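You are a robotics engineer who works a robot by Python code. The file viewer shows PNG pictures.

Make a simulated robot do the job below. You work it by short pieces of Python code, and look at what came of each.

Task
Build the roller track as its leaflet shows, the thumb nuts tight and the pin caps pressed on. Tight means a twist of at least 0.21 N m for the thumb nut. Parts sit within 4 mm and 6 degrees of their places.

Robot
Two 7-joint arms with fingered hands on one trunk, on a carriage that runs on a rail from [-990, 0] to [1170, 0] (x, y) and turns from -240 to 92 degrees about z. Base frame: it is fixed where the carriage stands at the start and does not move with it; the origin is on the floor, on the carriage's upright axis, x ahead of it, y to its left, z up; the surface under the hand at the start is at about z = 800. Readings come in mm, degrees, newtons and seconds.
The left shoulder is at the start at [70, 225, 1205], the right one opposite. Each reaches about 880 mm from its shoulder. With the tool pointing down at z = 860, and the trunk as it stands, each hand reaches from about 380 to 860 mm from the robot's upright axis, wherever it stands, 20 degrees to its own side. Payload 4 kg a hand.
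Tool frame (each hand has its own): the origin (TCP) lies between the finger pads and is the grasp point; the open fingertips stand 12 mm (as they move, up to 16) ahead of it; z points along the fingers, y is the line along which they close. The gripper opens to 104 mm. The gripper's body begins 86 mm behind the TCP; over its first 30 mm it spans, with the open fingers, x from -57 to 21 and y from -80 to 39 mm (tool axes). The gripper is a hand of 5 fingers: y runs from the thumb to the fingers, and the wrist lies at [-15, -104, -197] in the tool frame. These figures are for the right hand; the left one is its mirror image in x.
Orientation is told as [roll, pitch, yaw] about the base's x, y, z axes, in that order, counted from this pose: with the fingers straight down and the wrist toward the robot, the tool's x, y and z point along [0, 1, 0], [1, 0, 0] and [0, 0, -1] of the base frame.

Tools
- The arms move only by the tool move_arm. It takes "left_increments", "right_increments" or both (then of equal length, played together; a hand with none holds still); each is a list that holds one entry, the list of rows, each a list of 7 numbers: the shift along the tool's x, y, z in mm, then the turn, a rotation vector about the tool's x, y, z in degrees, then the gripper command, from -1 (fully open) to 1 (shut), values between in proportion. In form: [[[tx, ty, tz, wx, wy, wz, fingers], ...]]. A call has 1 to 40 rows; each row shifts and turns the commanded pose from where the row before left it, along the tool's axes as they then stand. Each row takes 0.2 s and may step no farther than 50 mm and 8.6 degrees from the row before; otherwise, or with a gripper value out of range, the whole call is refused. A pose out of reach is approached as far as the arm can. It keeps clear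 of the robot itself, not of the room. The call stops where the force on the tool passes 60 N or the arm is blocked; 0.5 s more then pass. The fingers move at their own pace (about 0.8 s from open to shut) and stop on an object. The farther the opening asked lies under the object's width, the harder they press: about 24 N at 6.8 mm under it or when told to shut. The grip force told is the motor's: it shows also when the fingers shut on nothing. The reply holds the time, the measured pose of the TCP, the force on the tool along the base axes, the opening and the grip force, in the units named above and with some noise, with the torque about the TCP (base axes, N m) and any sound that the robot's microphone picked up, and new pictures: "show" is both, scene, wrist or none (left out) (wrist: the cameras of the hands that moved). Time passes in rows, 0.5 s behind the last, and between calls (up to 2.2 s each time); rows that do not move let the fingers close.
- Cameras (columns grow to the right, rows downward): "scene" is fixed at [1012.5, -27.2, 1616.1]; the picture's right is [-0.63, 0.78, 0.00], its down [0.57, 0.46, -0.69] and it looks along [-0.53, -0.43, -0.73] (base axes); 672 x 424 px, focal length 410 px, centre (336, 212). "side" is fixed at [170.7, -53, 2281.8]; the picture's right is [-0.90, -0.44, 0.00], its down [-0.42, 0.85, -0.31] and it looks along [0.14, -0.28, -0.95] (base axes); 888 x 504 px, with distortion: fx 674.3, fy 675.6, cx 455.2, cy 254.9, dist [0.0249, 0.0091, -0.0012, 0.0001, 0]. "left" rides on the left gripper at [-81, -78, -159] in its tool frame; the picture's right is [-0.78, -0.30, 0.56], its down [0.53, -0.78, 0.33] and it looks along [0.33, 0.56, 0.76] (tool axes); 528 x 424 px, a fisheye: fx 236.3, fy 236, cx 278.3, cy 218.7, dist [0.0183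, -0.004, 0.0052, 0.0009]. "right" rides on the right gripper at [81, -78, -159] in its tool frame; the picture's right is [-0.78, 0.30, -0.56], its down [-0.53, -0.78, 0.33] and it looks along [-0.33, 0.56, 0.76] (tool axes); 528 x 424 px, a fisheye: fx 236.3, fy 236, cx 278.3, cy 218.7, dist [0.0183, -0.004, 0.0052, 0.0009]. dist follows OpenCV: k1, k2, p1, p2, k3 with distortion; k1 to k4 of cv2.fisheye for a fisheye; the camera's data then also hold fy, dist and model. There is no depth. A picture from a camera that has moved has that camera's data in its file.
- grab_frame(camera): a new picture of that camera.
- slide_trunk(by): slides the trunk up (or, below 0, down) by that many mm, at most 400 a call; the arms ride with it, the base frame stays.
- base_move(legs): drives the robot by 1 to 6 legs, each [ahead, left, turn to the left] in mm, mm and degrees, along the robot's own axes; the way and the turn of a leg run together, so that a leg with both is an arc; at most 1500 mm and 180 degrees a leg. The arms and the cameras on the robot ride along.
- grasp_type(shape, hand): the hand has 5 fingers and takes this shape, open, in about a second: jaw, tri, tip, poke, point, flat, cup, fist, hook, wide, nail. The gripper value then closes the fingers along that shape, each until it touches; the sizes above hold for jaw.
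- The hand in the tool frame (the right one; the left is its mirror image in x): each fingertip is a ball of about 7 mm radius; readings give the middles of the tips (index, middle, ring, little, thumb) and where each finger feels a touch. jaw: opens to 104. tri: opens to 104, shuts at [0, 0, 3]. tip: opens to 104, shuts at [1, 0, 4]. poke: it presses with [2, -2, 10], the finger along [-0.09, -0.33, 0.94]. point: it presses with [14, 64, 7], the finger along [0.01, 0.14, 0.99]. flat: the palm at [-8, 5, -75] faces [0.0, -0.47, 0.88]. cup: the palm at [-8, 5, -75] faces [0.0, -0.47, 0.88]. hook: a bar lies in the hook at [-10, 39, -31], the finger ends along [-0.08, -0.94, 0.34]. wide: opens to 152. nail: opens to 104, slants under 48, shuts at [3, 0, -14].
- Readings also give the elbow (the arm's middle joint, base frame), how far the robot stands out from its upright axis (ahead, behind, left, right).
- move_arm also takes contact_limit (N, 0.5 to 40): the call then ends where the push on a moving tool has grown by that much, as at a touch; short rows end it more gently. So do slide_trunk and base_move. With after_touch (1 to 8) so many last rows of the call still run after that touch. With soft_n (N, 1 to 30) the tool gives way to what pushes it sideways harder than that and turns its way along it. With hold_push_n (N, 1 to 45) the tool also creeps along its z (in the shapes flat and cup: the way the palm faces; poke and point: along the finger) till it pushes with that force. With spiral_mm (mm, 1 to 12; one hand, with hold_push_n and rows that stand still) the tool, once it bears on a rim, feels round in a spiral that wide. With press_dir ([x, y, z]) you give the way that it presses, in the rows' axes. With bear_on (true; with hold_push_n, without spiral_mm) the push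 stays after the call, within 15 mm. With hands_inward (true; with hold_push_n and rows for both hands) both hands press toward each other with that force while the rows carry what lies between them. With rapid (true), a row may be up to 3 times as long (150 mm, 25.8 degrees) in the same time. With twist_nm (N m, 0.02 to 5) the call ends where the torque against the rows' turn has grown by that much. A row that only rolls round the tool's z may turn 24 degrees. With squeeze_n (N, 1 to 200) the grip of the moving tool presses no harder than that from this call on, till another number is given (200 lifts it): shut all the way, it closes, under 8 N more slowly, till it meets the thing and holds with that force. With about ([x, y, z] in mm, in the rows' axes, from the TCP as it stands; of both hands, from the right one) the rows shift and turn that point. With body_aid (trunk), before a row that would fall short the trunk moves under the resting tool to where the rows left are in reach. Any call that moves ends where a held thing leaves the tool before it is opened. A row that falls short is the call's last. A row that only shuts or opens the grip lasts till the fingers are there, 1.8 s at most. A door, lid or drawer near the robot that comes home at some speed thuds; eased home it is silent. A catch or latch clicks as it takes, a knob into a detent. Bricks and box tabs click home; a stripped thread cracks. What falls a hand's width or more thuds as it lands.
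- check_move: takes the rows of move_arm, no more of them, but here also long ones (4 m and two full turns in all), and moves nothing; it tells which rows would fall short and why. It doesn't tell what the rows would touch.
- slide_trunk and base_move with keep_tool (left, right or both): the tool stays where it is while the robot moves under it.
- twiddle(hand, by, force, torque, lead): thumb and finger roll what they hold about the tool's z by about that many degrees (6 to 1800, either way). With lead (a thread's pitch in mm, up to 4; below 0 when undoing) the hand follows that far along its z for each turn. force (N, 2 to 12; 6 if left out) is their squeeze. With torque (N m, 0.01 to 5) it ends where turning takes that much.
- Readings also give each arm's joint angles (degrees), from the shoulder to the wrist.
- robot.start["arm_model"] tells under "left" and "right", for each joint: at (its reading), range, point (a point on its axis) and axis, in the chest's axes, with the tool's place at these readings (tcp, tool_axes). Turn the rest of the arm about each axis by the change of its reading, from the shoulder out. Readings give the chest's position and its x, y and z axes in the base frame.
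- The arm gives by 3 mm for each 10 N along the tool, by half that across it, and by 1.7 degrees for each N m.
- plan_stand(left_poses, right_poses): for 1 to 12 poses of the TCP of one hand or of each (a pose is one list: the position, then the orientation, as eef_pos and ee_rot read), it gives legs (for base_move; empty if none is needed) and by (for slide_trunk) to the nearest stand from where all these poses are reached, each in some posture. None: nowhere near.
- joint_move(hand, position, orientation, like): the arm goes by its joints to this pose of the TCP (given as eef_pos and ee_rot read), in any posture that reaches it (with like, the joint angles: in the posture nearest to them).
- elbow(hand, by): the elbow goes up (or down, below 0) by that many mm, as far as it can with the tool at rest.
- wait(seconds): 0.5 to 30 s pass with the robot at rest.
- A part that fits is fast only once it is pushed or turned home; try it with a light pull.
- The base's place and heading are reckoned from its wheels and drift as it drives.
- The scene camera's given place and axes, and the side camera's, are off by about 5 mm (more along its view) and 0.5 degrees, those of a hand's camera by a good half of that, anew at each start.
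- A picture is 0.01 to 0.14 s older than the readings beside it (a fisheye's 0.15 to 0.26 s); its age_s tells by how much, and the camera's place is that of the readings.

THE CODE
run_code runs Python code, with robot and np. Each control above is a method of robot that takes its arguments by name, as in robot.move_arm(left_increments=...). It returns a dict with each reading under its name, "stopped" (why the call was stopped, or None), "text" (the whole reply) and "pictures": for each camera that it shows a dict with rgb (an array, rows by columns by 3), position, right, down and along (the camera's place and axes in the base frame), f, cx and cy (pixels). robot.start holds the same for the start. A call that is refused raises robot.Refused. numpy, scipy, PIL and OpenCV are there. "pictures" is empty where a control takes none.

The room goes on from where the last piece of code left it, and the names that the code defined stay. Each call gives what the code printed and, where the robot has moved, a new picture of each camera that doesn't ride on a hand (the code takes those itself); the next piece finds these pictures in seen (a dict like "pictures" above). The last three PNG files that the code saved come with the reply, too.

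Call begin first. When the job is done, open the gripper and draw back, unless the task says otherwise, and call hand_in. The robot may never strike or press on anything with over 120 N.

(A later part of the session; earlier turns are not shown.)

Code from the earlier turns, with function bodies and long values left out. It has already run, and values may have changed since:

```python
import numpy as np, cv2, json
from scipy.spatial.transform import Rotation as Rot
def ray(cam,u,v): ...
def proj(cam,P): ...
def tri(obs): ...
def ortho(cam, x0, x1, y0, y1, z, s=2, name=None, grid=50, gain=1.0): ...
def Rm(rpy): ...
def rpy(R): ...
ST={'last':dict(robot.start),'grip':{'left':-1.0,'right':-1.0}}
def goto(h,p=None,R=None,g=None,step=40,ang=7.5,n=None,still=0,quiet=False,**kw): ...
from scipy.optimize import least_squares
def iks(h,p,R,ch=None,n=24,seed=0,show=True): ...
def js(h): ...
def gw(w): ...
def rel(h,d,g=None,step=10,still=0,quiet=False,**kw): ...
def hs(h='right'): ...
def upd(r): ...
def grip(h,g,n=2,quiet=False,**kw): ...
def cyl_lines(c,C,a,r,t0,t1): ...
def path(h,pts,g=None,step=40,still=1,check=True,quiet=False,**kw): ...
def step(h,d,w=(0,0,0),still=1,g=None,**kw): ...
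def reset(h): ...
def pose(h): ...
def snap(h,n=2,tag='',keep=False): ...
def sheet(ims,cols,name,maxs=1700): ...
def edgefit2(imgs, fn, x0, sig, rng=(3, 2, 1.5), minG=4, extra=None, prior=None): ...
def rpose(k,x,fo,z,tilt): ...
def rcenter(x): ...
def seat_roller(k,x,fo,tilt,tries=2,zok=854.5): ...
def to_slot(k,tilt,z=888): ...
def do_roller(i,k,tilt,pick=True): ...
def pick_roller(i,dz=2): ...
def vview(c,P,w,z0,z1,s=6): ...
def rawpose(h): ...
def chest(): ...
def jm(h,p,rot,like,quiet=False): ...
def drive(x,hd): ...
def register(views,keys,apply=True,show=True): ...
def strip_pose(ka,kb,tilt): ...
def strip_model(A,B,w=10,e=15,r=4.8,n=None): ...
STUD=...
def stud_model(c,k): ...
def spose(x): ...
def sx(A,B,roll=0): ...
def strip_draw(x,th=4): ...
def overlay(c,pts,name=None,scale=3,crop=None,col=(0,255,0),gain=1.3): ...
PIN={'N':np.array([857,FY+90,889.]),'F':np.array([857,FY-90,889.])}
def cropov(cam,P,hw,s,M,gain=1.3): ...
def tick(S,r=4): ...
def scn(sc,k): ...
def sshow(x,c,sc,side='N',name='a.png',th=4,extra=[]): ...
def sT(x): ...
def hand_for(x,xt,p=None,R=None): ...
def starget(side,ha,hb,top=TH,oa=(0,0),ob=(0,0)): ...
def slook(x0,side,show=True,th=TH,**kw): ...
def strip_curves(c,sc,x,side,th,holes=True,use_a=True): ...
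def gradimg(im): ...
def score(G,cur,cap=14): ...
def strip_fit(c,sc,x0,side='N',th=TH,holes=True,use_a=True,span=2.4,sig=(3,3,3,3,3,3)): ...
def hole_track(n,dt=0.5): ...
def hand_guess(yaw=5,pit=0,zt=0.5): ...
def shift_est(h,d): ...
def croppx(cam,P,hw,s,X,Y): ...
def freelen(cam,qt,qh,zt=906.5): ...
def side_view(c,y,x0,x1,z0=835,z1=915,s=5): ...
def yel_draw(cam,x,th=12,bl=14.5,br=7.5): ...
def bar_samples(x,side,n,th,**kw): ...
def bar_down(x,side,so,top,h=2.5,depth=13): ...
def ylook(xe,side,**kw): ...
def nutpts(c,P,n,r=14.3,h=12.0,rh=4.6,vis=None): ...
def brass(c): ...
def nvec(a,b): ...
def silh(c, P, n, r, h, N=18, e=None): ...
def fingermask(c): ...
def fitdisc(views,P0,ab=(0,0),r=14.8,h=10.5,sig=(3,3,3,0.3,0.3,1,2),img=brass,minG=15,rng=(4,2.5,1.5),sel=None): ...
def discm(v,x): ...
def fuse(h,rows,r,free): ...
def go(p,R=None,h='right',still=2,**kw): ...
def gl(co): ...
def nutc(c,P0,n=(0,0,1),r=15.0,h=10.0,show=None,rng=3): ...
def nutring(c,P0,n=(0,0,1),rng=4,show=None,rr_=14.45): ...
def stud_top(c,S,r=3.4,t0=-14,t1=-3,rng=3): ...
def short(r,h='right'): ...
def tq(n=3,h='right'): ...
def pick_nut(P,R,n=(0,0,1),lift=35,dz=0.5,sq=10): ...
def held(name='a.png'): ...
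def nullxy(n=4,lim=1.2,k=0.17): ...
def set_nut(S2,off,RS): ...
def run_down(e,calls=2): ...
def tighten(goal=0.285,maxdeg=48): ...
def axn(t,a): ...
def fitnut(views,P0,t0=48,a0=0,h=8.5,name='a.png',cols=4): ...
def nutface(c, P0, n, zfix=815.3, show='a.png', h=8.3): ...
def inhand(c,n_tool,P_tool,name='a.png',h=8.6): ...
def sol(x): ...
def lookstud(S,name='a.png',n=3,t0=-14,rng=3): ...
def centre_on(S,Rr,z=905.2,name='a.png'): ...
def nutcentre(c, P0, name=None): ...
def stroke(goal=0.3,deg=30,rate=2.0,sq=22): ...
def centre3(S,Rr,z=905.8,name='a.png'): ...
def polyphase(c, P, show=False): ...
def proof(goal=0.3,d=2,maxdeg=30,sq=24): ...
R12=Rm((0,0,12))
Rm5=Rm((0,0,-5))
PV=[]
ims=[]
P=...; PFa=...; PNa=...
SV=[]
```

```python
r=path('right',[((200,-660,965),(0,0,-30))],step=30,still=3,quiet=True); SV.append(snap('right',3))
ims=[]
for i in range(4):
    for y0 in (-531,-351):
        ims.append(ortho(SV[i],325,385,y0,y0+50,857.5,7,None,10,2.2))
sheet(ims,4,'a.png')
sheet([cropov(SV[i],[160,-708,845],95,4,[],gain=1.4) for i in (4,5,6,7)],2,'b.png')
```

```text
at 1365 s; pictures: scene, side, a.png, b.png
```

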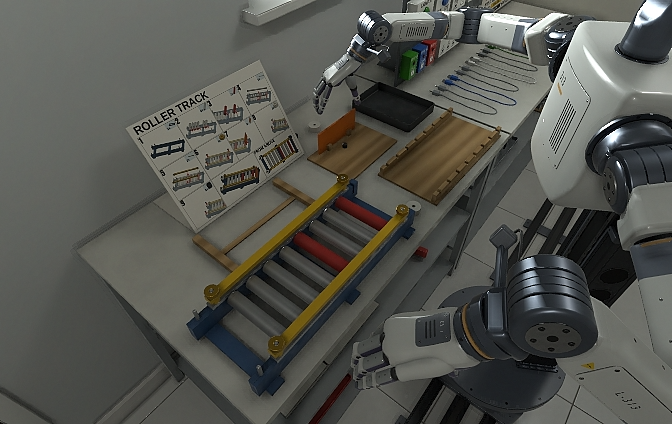

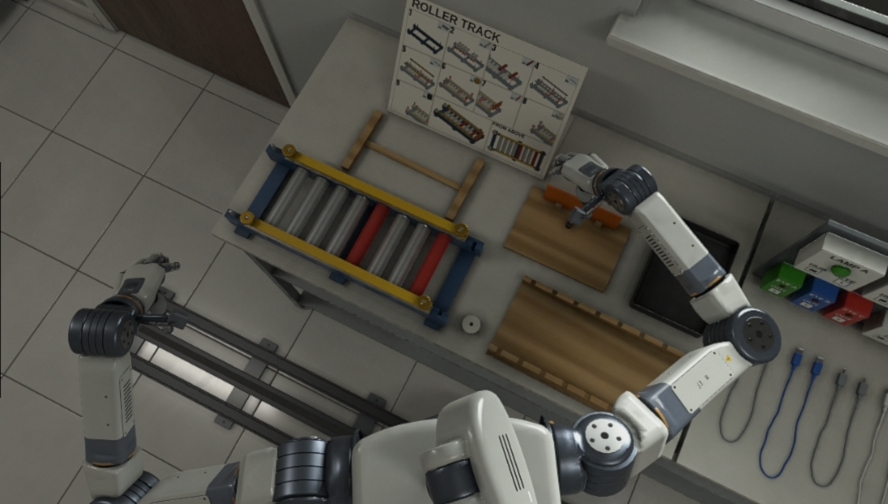

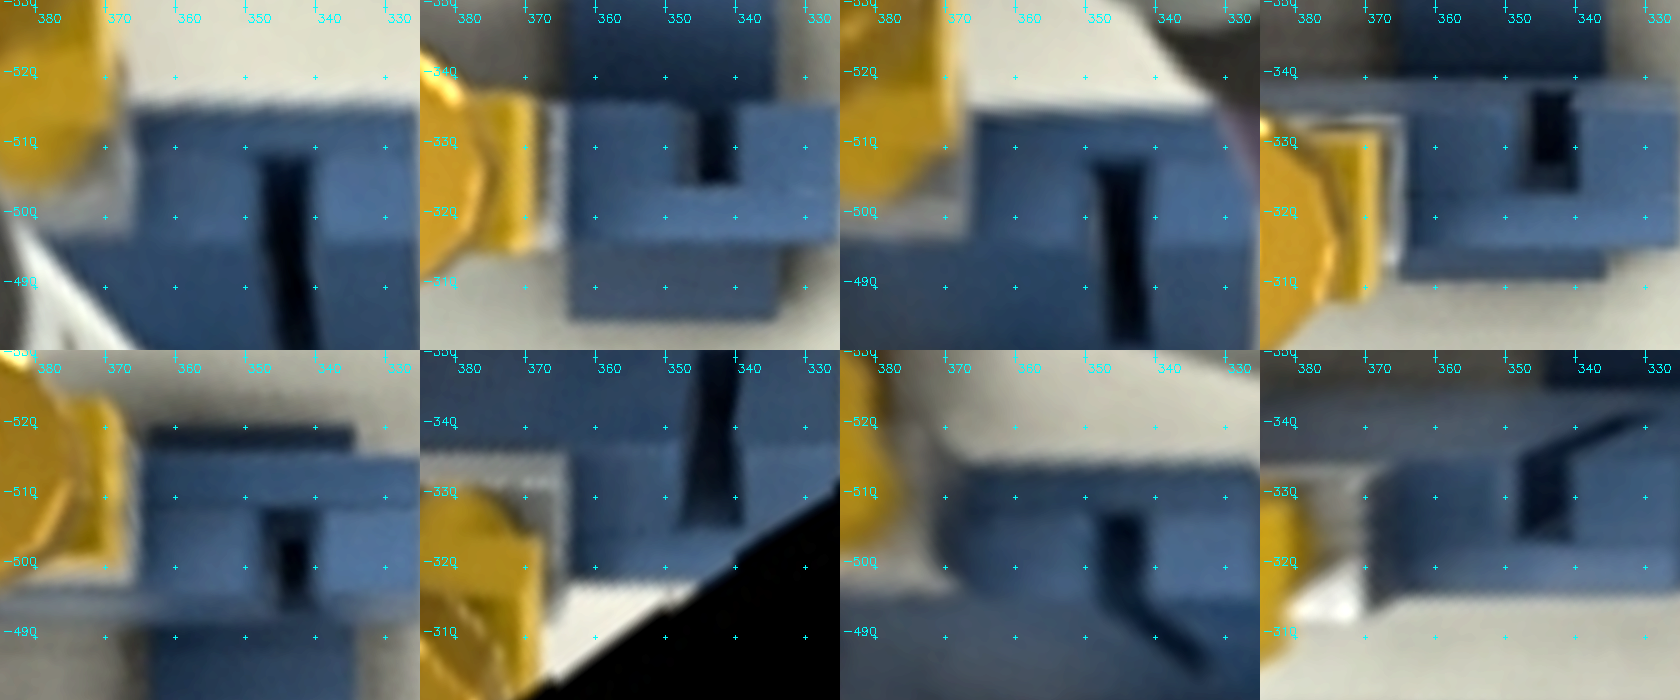

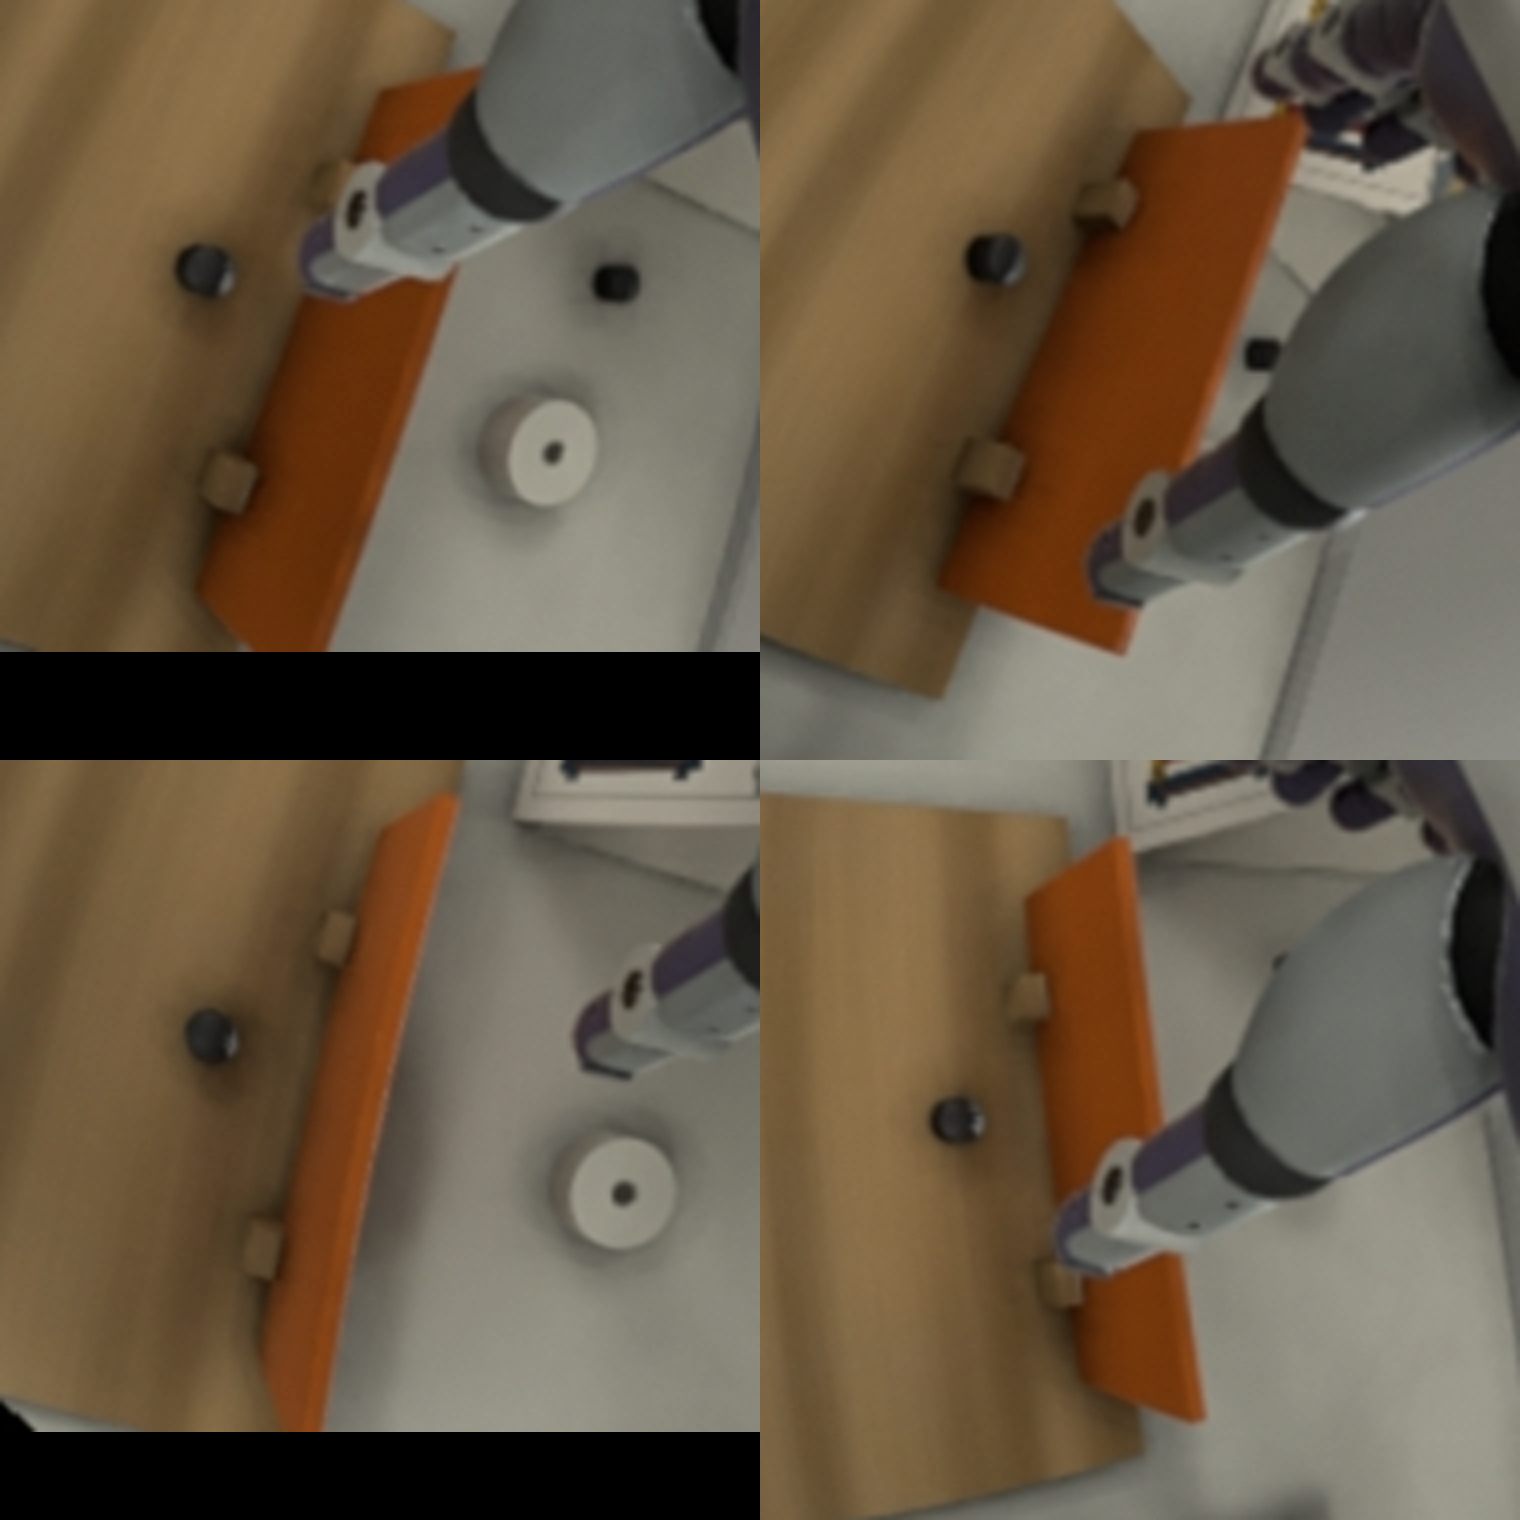

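```python
def orange(c):
    a=c['rgb'].astype(np.float32); g=np.clip((a[...,0]-a[...,1])/(a[...,0]+10),0,1)
    return np.repeat((g*300)[...,None],3,2).astype(np.float32)
from scipy.spatial import ConvexHull
def boxc(C,R,L,Tk,H): # C bottom centre
    return np.array([C+R@[sx*L/2,sy*Tk/2,sz*H] for sx in(-1,1) for sy in(-1,1) for sz in(0,1)])
BE=[(i,j) for i in range(8) for j in range(i+1,8) if bin(i^j).count('1')==1]
def sil_edges(c,V):
    # box edges on the outline
    d=V-c['position']; a=c['along']*0+ (V.mean(0)-c['position']); a/=np.linalg.norm(a); e1=np.cross(a,[0.1,0.2,1]); e1/=np.linalg.norm(e1); e2=np.cross(a,e1)
    q=np.c_[d@e1,d@e2]/(d@a)[:,None]; h=list(ConvexHull(q).vertices)
    return [(h[i],h[(i+1)%len(h)]) for i in range(len(h))]
def line(A,B,step=4): n=max(3,int(np.linalg.norm(A-B)/step)); return A+(B-A)*np.linspace(0.08,0.92,n)[:,None]
P1=tri([(SV[5],*croppx(SV[5],[160,-708,845],95,4,1300-760,115)),(SV[6],*croppx(SV[6],[160,-708,845],95,4,452,795-760)),(SV[7],*croppx(SV[7],[160,-708,845],95,4,1123-760,838-760))])
P2=tri([(SV[5],*croppx(SV[5],[160,-708,845],95,4,1122-760,653)),(SV[7],*croppx(SV[7],[160,-708,845],95,4,1199-760,1419-760))])
P3=tri([(SV[4],*croppx(SV[4],[160,-708,845],95,4,380,92)),(SV[5],*croppx(SV[5],[160,-708,845],95,4,1137-760,130)),(SV[6],*croppx(SV[6],[160,-708,845],95,4,382,833-760)),(SV[7],*croppx(SV[7],[160,-708,845],95,4,1027-760,902-760))])
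P4=tri([(SV[4],*croppx(SV[4],[160,-708,845],95,4,197,590)),(SV[5],*croppx(SV[5],[160,-708,845],95,4,940-760,583)),(SV[7],*croppx(SV[7],[160,-708,845],95,4,1082-760,1378-760))])
print(P1,P2,P3,P4)
views=[SV[i] for i in (4,5,6,7)]
def platemodel(x): return boxc(x[:3],Rot.from_euler('zx',[x[3],x[4]],degrees=True).as_matrix(),*x[5:8])
C0=(P3[0]+P4[0])/2-[0,3,0]; top=(P1[0]+P2[0])/2
x0=np.r_[C0,np.degrees(np.arctan2(*(P3[0]-P4[0])[[1,0]])),np.degrees(np.arctan2(C0[1]-top[1],top[2]-C0[2])),182,5,top[2]-C0[2],np.zeros(8)]
E=[sil_edges(v,platemodel(x0)) for v in views]; V0=platemodel(x0)
NN=[[max(3,int(np.linalg.norm(V0[a]-V0[b])/4)) for a,b in e] for e in E]
def fn(x):
    V=platemodel(x); return [(i,proj(v,V[a]+(V[b]-V[a])*np.linspace(0.1,0.9,n)[:,None])+x[8+2*i:10+2*i]) for i,v in enumerate(views) for (a,b),n in zip(E[i],NN[i])]
x,info=edgefit2([orange(v) for v in views],fn,x0,[3,3,3,2,5,3,2,4]+[0.7]*8,rng=(3,2,1.5),minG=25); print(x0[:8]); print(x,info); XP=x.copy()
V=platemodel(x); sheet([cropov(v,[160,-708,845],95,4,[np.linspace(V[a],V[b],12) for a,b in E[i]],gain=1.4) for i,v in enumerate(views)],2,'a.png')
```

```text
(array([ 255.79, -695.65,  879.58]), [1.1, 0.8, 1.0]) (array([  75.88, -691.58,  885.97]), [0.6, 0.6]) (array([ 253.38, -692.  ,  809.99]), [0.1, 1.3, 1.3, 1.6]) (array([  76.55, -690.09,  812.62]), [0.9, 0.1, 0.9])
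[ 164.96 -694.04  811.31   -0.62   -0.34  182.      5.     71.47]
[ 166.1  -695.25  807.84   -0.22    0.2   180.66    5.26   74.02   -0.76    0.69    0.15    0.45   -0.52    0.98   -1.33    1.39] {'n': [(86, 130), (103, 130), (124, 130), (105, 130)], 'med': 0.16, 'sd': array([0.68, 1.44, 1.63, 0.06, 0.28, 0.99, 0.23, 0.66, 0.69, 0.65, 0.5 , 0.67, 0.98, 0.67, 0.71, 0.49])}
at 1365 s; pictures: a.png
```

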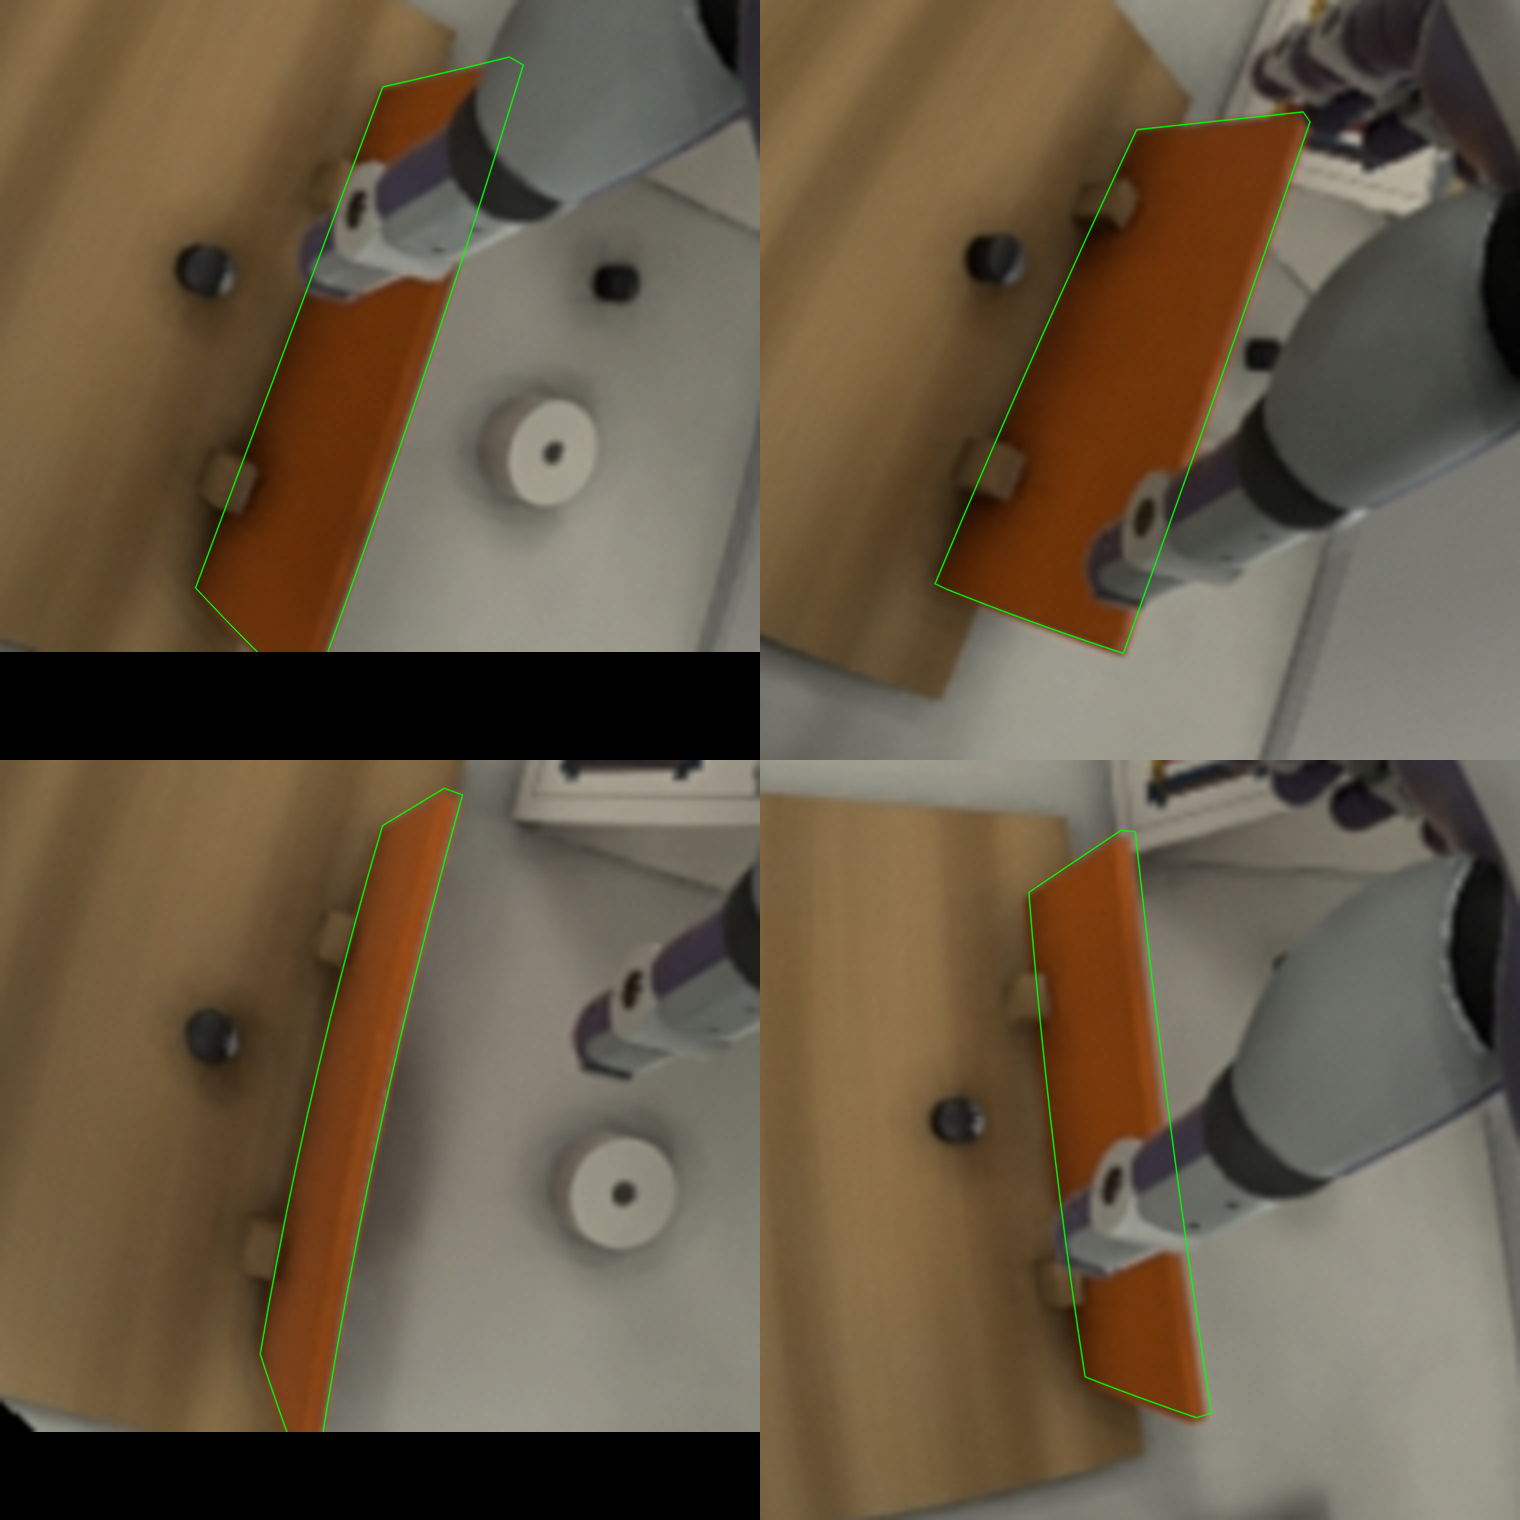

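```python
def ony(c,u,v,y):
    d=ray(c,u,v); return c['position']+d*(y-c['position'][1])/d[1]
v=SV[3]; print('slot bottom',ony(v,*proj(v,[333,-486,857.5]),-496.2), ony(v,*proj(v,[331,-341,857.5]),-336.2))
for yw in (-90,): iks('right',(166,-695,867),(0,0,yw),n=10)
RG=Rm((0,0,-90.2))
r=path('right',[((168,-695,950),RG),((168,-695,905),RG)],g=gw(44),step=25,still=3); js('right'); hs()
c=snap('right',3)
def fitplate(c,x0,sig,name='a.png',rng=(3,2,1.5),cen=None,hw=130,sc_=3):
    # x: bottom centre, yaw, lean, pitch, L, T, H
    def model(x): return boxc(x[:3],Rot.from_euler('xyz',[x[4],x[5],x[3]],degrees=True).as_matrix(),*x[6:9])
    V0=model(x0); E=sil_edges(c,V0); NN=[max(3,int(np.linalg.norm(V0[a]-V0[b])/3)) for a,b in E]
    O=orange(c)
    def pts(x): V=model(x); return [V[a]+(V[b]-V[a])*np.linspace(0.06,0.94,n)[:,None] for (a,b),n in zip(E,NN)]
    def fn(x): return [(0,proj(c,k)) for k in pts(x)]
    # blank out what the hand hides
    x,info=edgefit2([O],fn,x0,sig,rng=rng,minG=25); V=model(x)
    if name: sheet([cropov(c,V.mean(0) if cen is None else cen,hw,sc_,m,gain=1.4) for m in ([],[np.linspace(V[a],V[b],12) for a,b in E])],2,name)
    return x,info,V
x,info,V=fitplate(c,np.array([166.1,-695.2,806.5,-0.2,0.2,0,181,5.3,75.]),[3,3,0.5,1,2,0.1,2,0.3,2]); print(x,info)
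```

```text
slot bottom [ 346.65 -496.2   832.36] [ 342.18 -336.2   836.57]
  mg 41 [ 63.  54. -76.  96.  37. -74.  79.] elbow [-145. -475. 1106.]
  mg 27 [  79.   54.  -99.   96. -137.   67.  -92.] elbow [-138. -489. 1158.]
  mg 25 [ 27.  23. -12.  96.   4. -90.  39.] elbow [ -49. -378.  931.]
right t 1369.7 p [168.4, -694.3, 905.2] r [-0.2, 0.0, -90.4] F [-0.3, -0.2, 0.0] T [-0.01, 0.02, -0.04] w 45.0 g 0.1
right q [57.1, 52.6, -62.2, 98.9, 35.7, -82.1, 73.1] elbow [-145.2, -470.3, 1091.5]
  tips [[6.1, 29.2, 4.2], [-10.9, 29.1, 4.2], [-26.9, 28.2, -0.3], [-42.1, 31.9, -12.2], [0.2, -28.7, 3.5]] touch None
[ 166.12 -694.79  806.48   -0.24    0.29   -0.18  181.      5.28   74.03] {'n': [(103, 176)], 'med': 0.12, 'sd': array([0.96, 0.24, 0.5 , 0.11, 0.95, 0.2 , 1.9 , 0.29, 2.49])}
at 1370 s; pictures: scene, side, a.png
```

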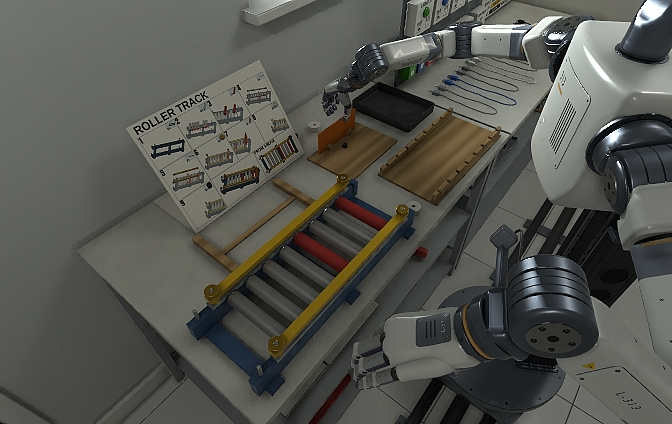

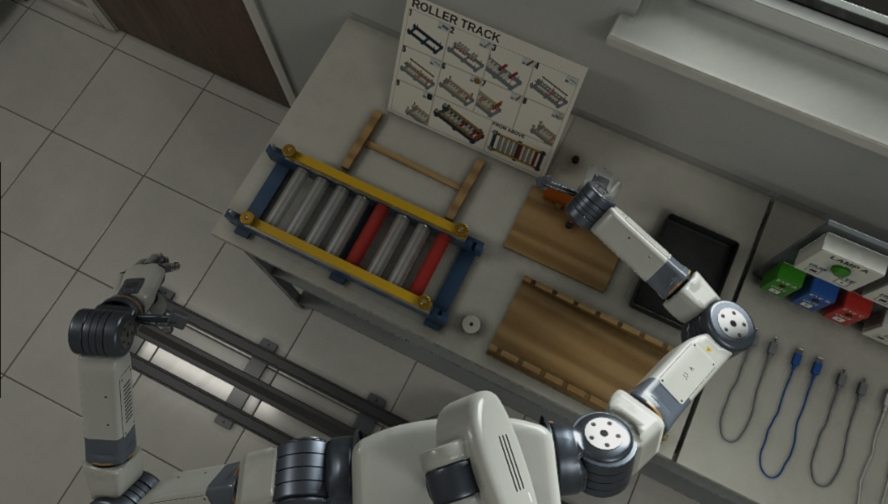

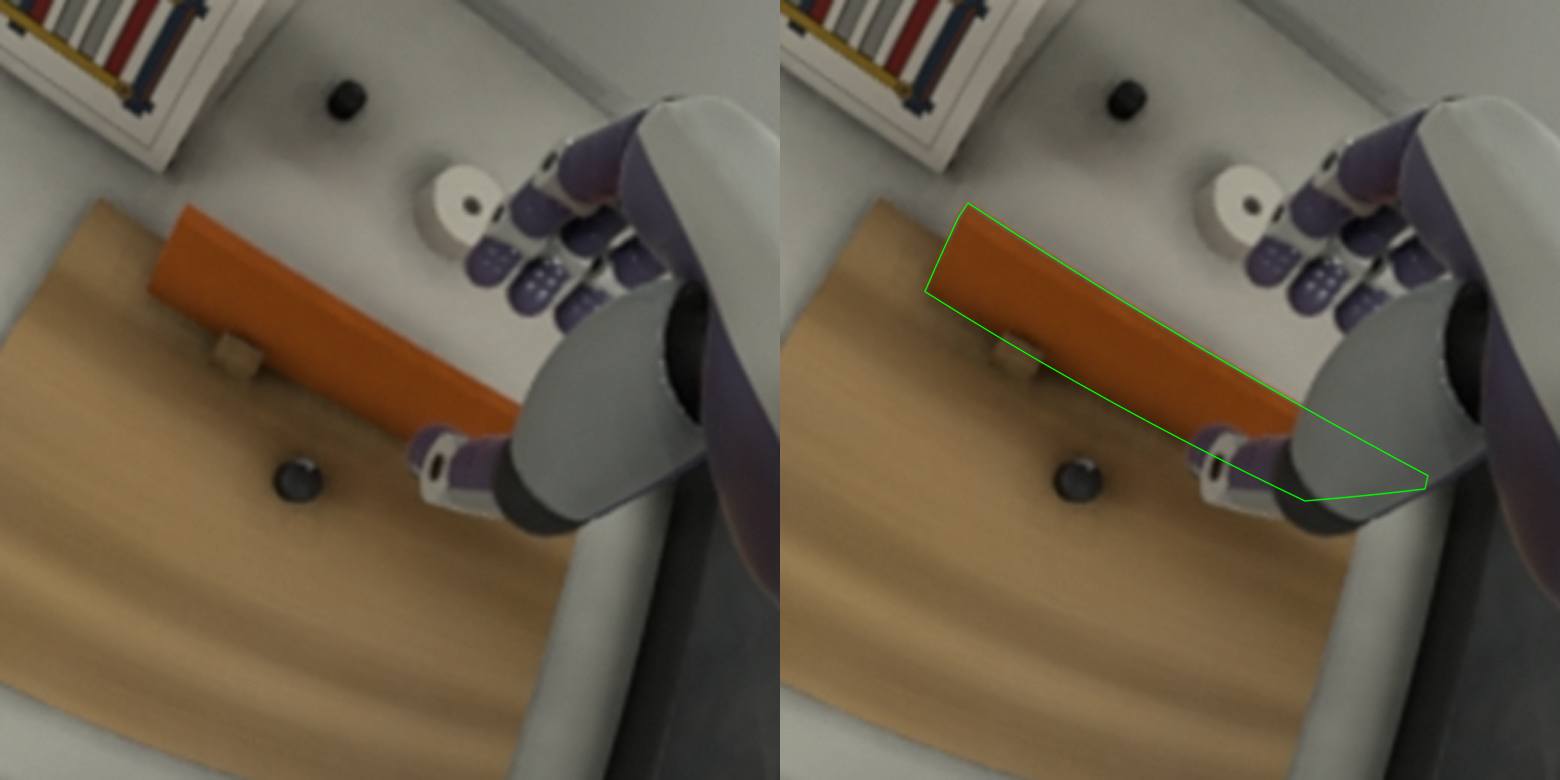

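```python
r=goto('right',(168,-694.9,866),RG,step=6,still=2,contact_limit=4)
c=snap('right',3); x,info,V=fitplate(c,x,[2,2,0.5,0.5,1,0.1,0.5,0.1,1],name=None); p,R=pose('right'); print(x,info['med'],'plate in tool y',R.T@(x[:3]-p))
step('right',(0,np.clip(x[1]-p[1],-1,1),0),still=1)
F0,T0=tq(2)
r=grip('right',1,4,squeeze_n=16); hs(); print(tq(1))
r=rel('right',(0,0,12),step=3,still=1,contact_limit=8); hs(); F,T=tq(2); print(F-F0,T-T0)
r=rel('right',(0,0,30),step=6,still=2,contact_limit=8); hs(); F,T=tq(2); print(F-F0,T-T0)
c=snap('right',3); p,R=pose('right'); x1=x.copy(); x1[2]+=p[2]-866
x1,info,V=fitplate(c,x1,[1,3,1,2,5,2,0.1,0.1,0.1]); print(x1,info); print(R.T@(x1[:3]-p))
```

```text
right t 1372.0 p [167.9, -696.5, 865.8] r [-0.2, 0.0, -90.4] F [-0.3, -0.1, 0.8] T [0.0, 0.01, -0.01] w 45.0 g 0.0
[ 164.97 -693.37  806.39   -0.14    0.23   -0.2   180.92    5.27   73.88] 0.11 plate in tool y [-2.99 -1.84 59.34]
right t 1376.9 p [167.2, -695.5, 865.6] r [-0.1, 0.0, -90.0] F [-1.2, -0.1, -0.5] T [-0.04, 0.0, 0.17] w 5.0 g 16.1
  tips [[6.5, 6.4, 2.0], [-12.0, 4.3, 3.5], [-26.8, 4.8, -0.6], [-42.4, 5.1, -12.1], [-0.2, -9.8, 2.2]] touch [[6.1, 1.0, 2.2], [-11.4, -0.4, 3.7], [-26.4, -0.5, 0.3], None, [0.0, -5.3, 2.3]]
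(array([ 0.12, -0.05,  0.1 ]), array([ 0.01, -0.03,  0.14]))
right t 1378.6 p [167.1, -695.2, 877.5] r [-0.1, 0.0, -90.2] F [0.2, -0.8, -1.5] T [-0.02, 0.01, 0.07] w 4.2 g 16.5
  tips [[6.4, 6.9, 1.9], [-12.0, 4.3, 3.5], [-29.1, 4.1, -0.2], [-42.4, 5.1, -12.1], [1.1, -9.7, 2.2]] touch [[5.5, 2.1, 2.0], [-10.7, -0.4, 4.8], [-27.2, -0.8, 0.0], None, [0.0, -5.5, 2.6]]
[ 0.61 -0.16 -0.94] [-0.02 -0.02  0.07]
right t 1381.4 p [166.9, -695.6, 906.4] r [0.0, 0.0, -90.2] F [0.5, 1.2, -1.5] T [0.02, 0.0, 0.0] w 4.5 g 15.9
  tips [[5.3, 7.5, 2.0], [-11.0, 4.4, 4.0], [-27.1, 1.6, -1.5], [-42.4, 5.1, -12.1], [1.1, -9.7, 2.2]] touch [[6.0, 3.6, 1.9], [-10.4, -1.1, 3.1], [-24.5, -4.8, -1.0], None, [-1.0, -5.4, 2.1]]
[ 0.28  0.22 -0.64] [-0.01  0.    0.04]
[ 164.71 -695.01  847.8    -1.36    0.24   -1.75  180.92    5.28   73.88] {'n': [(28, 174)], 'med': 0.72, 'sd': array([0.86, 0.38, 0.88, 0.31, 0.28, 0.75, 0.1 , 0.1 , 0.1 ])}
[-2.74  0.57 59.34]
at 1382 s; pictures: scene, side, a.png
```

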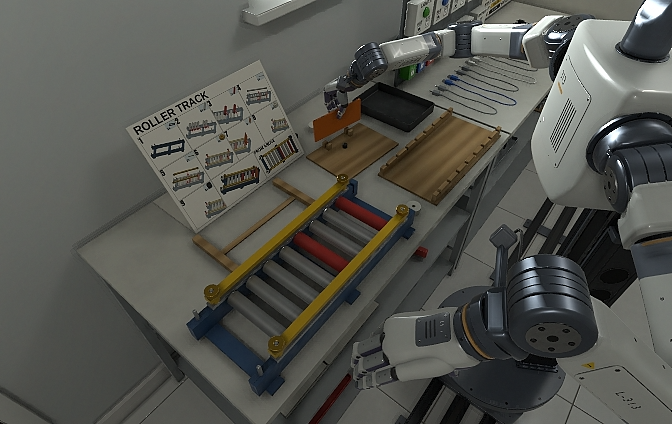

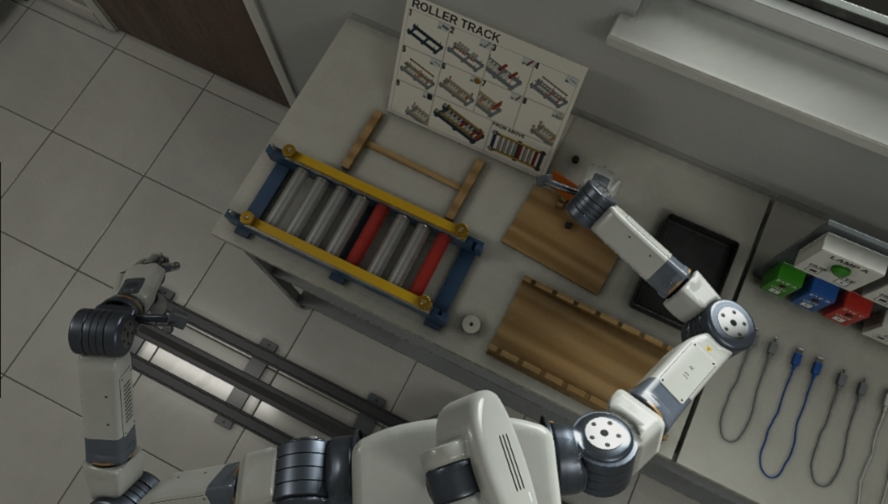

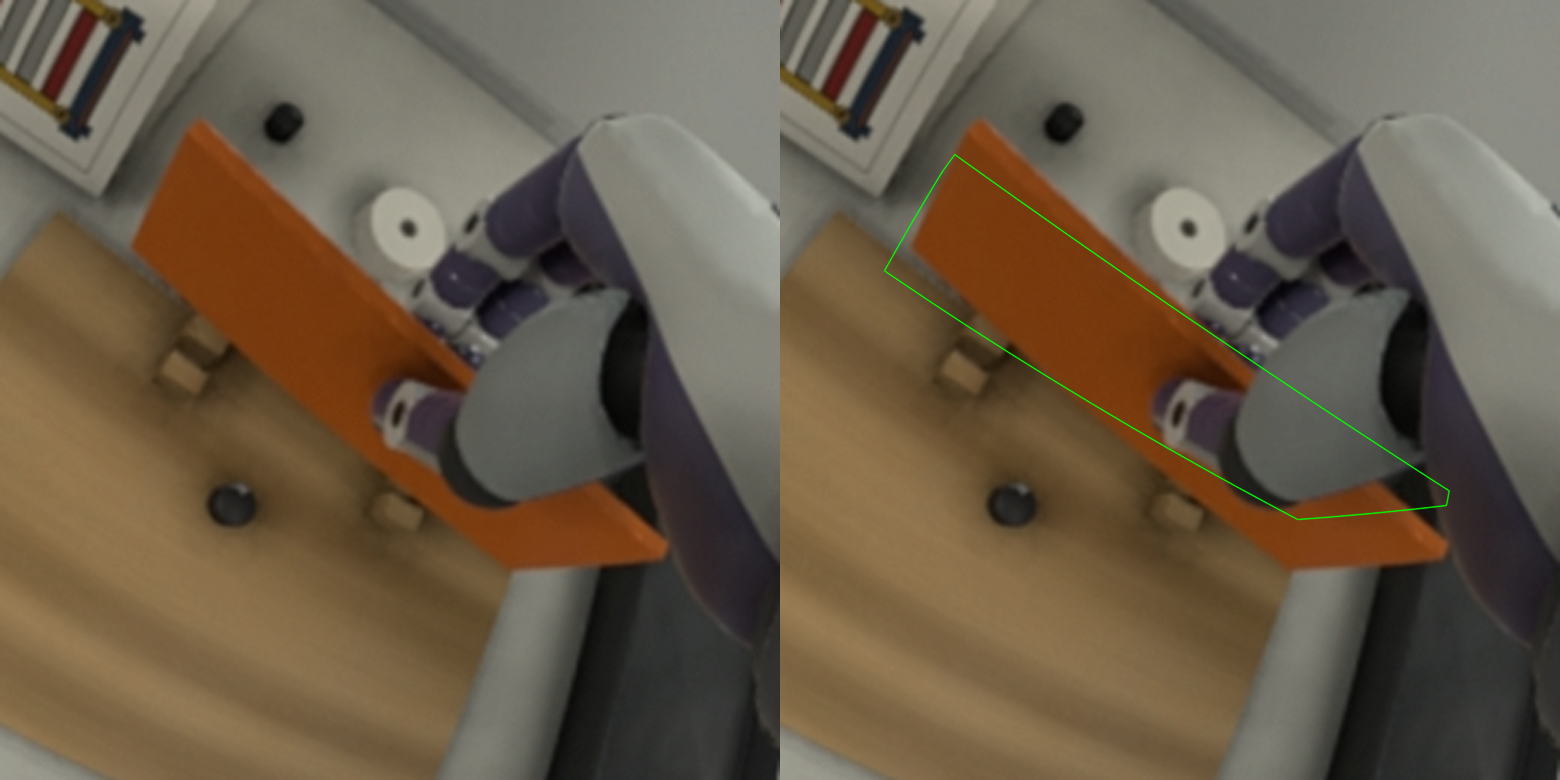

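```python
def pmodel(x): return boxc(x[:3],Rot.from_euler('xyz',[x[4],x[5],x[3]],degrees=True).as_matrix(),*x[6:9])
cen=V.mean(0)
pts={(1,1,0):(133,245),(1,1,1):(194,122),(0,1,0):(513,569),(0,1,1):(662,556)}
def f(z):
    Vv=pmodel(np.r_[z,x1[6:]]); return np.concatenate([proj(c,Vv[k[0]*4+k[1]*2+k[2]])-np.array(croppx(c,cen,130,3,*q)) for k,q in pts.items()])
s=least_squares(f,x1[:6]); print(s.x,s.fun)
x2=np.r_[s.x,x1[6:]]
def toolpose(x,c):
    Rp=Rot.from_euler('xyz',[x[4],x[5],x[3]],degrees=True).as_matrix(); return c['R'].T@(x[:3]-c['tcp']),c['R'].T@Rp
def fromtool(tp,c,dims):
    e=Rot.from_matrix(c['R']@tp[1]).as_euler('xyz',degrees=True); return np.r_[c['tcp']+c['R']@tp[0],e[2],e[0],e[1],dims]
for i in range(4):
    c=snap('right',2); x2,info,V=fitplate(c,x2,[3,3,3,3,3,3,1,0.2,1] if i==0 else [3,3,3,3,3,3,.01,.01,.01],name='a.png'); print(x2,info['n'],info['med']); hs()
    upd(robot.wait(seconds=1.5))
print(info['sd']); TP=toolpose(x2,c); print(TP)
```

```text
[ 163.23 -691.33  849.23  -13.39    2.18    1.87] [ 0.15 -0.53 -0.15  0.43 -0.39  0.41  0.38 -0.34]
[ 163.53 -690.88  846.15  -12.75   -0.33    1.42  180.6     5.33   79.44] [(137, 174)] 0.28
  tips [[5.3, 7.5, 2.0], [-11.0, 4.4, 4.0], [-27.1, 1.6, -1.5], [-42.4, 5.1, -12.1], [1.1, -9.7, 2.2]] touch [[5.7, 3.1, 1.1], [-9.4, -0.9, 2.8], [-26.1, -3.6, -1.0], None, [-0.6, -4.9, 1.6]]
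[ 163.5  -690.84  846.41  -12.62   -0.55    1.26  180.6     5.33   79.44] [(143, 178)] 0.19
  tips [[5.3, 7.5, 2.0], [-11.0, 4.4, 4.0], [-27.1, 1.6, -1.5], [-42.4, 5.1, -12.1], [-0.3, -10.7, 2.4]] touch [[6.7, 3.5, 1.9], [-10.0, -1.4, 3.6], [-26.4, -4.3, -0.6], None, [-0.8, -5.2, 1.9]]
[ 163.64 -690.68  846.17  -11.87   -0.2     1.03  180.6     5.33   79.44] [(143, 178)] 0.22
  tips [[5.3, 7.5, 2.0], [-11.0, 4.4, 4.0], [-27.1, 1.6, -1.5], [-42.4, 5.1, -12.1], [-0.3, -10.7, 2.4]] touch [[5.1, 1.2, 2.1], [-10.5, -1.2, 3.1], [-26.4, -4.8, -0.9], None, [-0.2, -4.4, 2.4]]
[ 163.63 -690.45  846.48  -11.74   -0.16    0.98  180.6     5.33   79.44] [(143, 178)] 0.21
  tips [[5.3, 7.5, 2.0], [-11.0, 4.4, 4.0], [-27.1, 1.6, -1.5], [-42.4, 5.1, -12.1], [-0.3, -10.7, 2.4]] touch [[6.1, 2.4, 1.7], [-10.2, -1.5, 3.3], [-25.9, -3.4, -0.8], None, [-1.5, -5.4, 1.7]]
[0.1  0.14 0.32 0.1  0.11 0.16 0.01 0.01 0.01]
(array([-3.84, -3.98, 60.66]), array([[ 0.98,  0.2 ,  0.02],
       [ 0.2 , -0.98,  0.  ],
       [ 0.02,  0.  , -1.  ]]))
at 1388 s; pictures: scene, side, a.png
```

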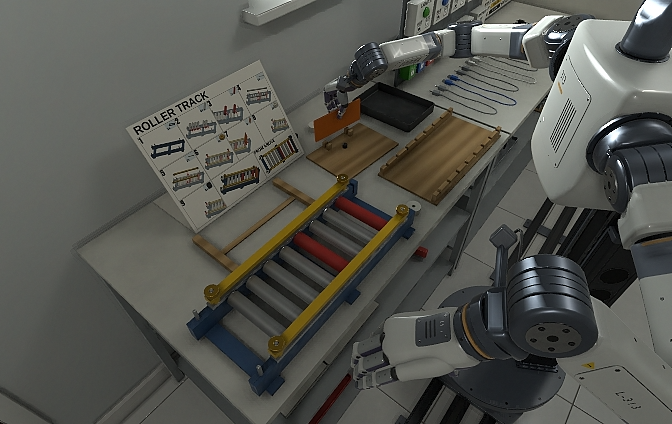

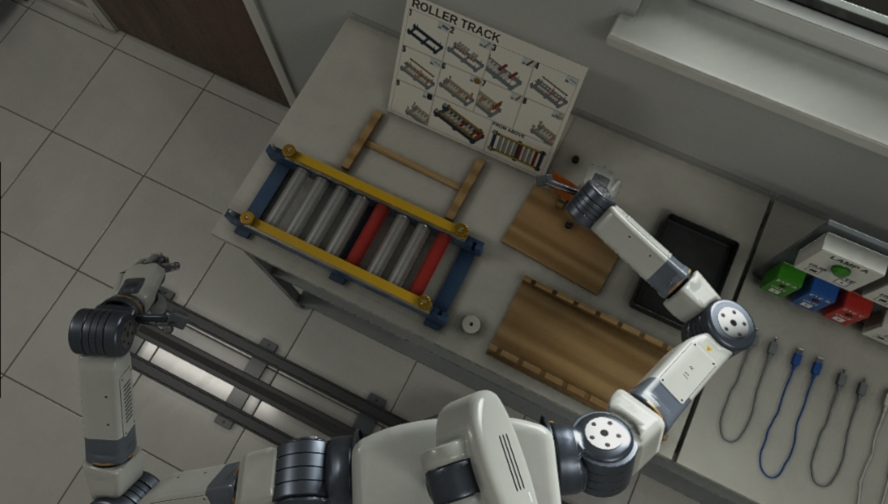

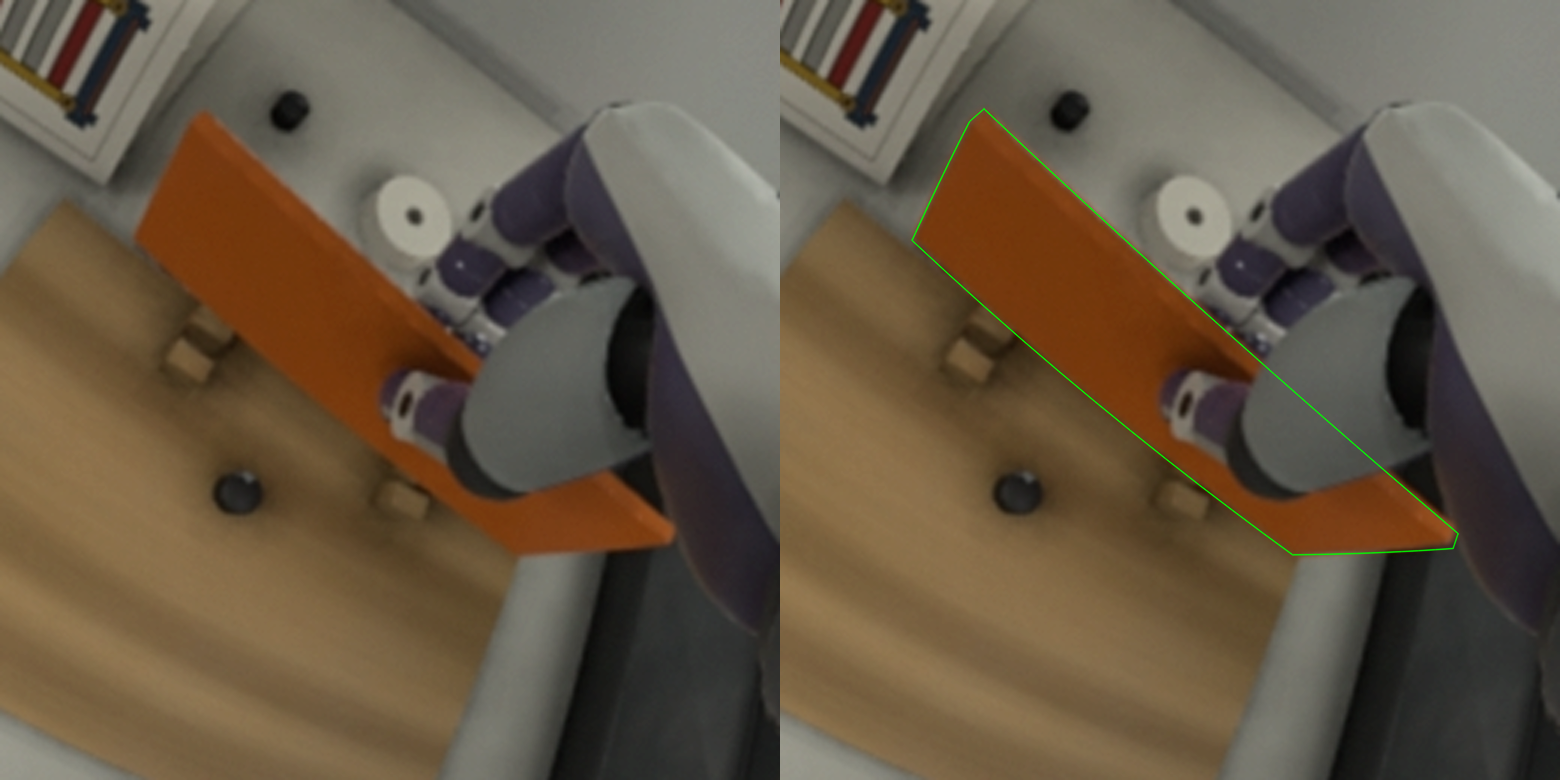

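```python
DIM=np.array([181.0,5.3,75.5])
x2=np.r_[x2[:6],DIM]; x2[2]=847.6
x2,info,V=fitplate(c,x2,[3,3,0.5,3,3,3,.3,.01,1.5],name=None); print(x2,info['med']); DIM=x2[6:].copy(); TP=toolpose(x2,c)
def handfor(TP,B,yaw=90,lean=0,pitch=0):
    Rp=Rot.from_euler('xyz',[lean,pitch,yaw],degrees=True).as_matrix(); Rh=Rp@TP[1].T; return np.array(B)-Rh@TP[0],Rh
pT,RT_=handfor(TP,(343.5,-416.2,915)); print(pT,rpy(RT_))
p,R=pose('right')
r=path('right',[((p[0],p[1]+10,985),R),((250,-560,985),Rm((0,0,-40))),((pT[0],pT[1],985),RT_),(pT,RT_)],step=25,still=3); js('right'); hs()
c=snap('right',3); x3=fromtool(TP,c,DIM); x3,info,V=fitplate(c,x3,[2,2,0.5,2,2,2,.01,.01,.01],name='a.png',hw=150); print(x3,info)
```

```text
[ 163.57 -690.31  846.66  -11.82    0.1     1.02  180.86    5.3    78.86] 0.22
[ 346.64 -412.57  975.55] [ 0.92 -0.3  11.54]
right t 1393.5 p [345.7, -413.4, 976.9] r [0.8, -0.2, 11.7] F [0.0, 0.3, -0.4] T [0.02, 0.01, 0.01] w 5.3 g 16.3
right q [64.8, 39.1, -65.5, 115.7, 76.8, -67.9, -0.5] elbow [-60.6, -490.7, 1093.9]
  tips [[4.7, 6.5, 1.6], [-10.6, 3.4, 3.9], [-27.6, 2.2, 0.7], [-42.4, 5.1, -12.1], [0.4, -10.7, 1.5]] touch [[5.9, 2.0, 2.3], [-9.0, -1.6, 4.3], [-25.7, -3.7, -0.6], None, [-1.1, -6.8, 2.2]]
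[ 342.88 -415.05  915.06   91.24    0.97   -0.53  180.86    5.3    78.86] {'n': [(151, 178)], 'med': 0.17, 'sd': array([0.13, 0.1 , 0.27, 0.11, 0.08, 0.14, 0.01, 0.01, 0.01])}
at 1393 s; pictures: scene, side, a.png
```

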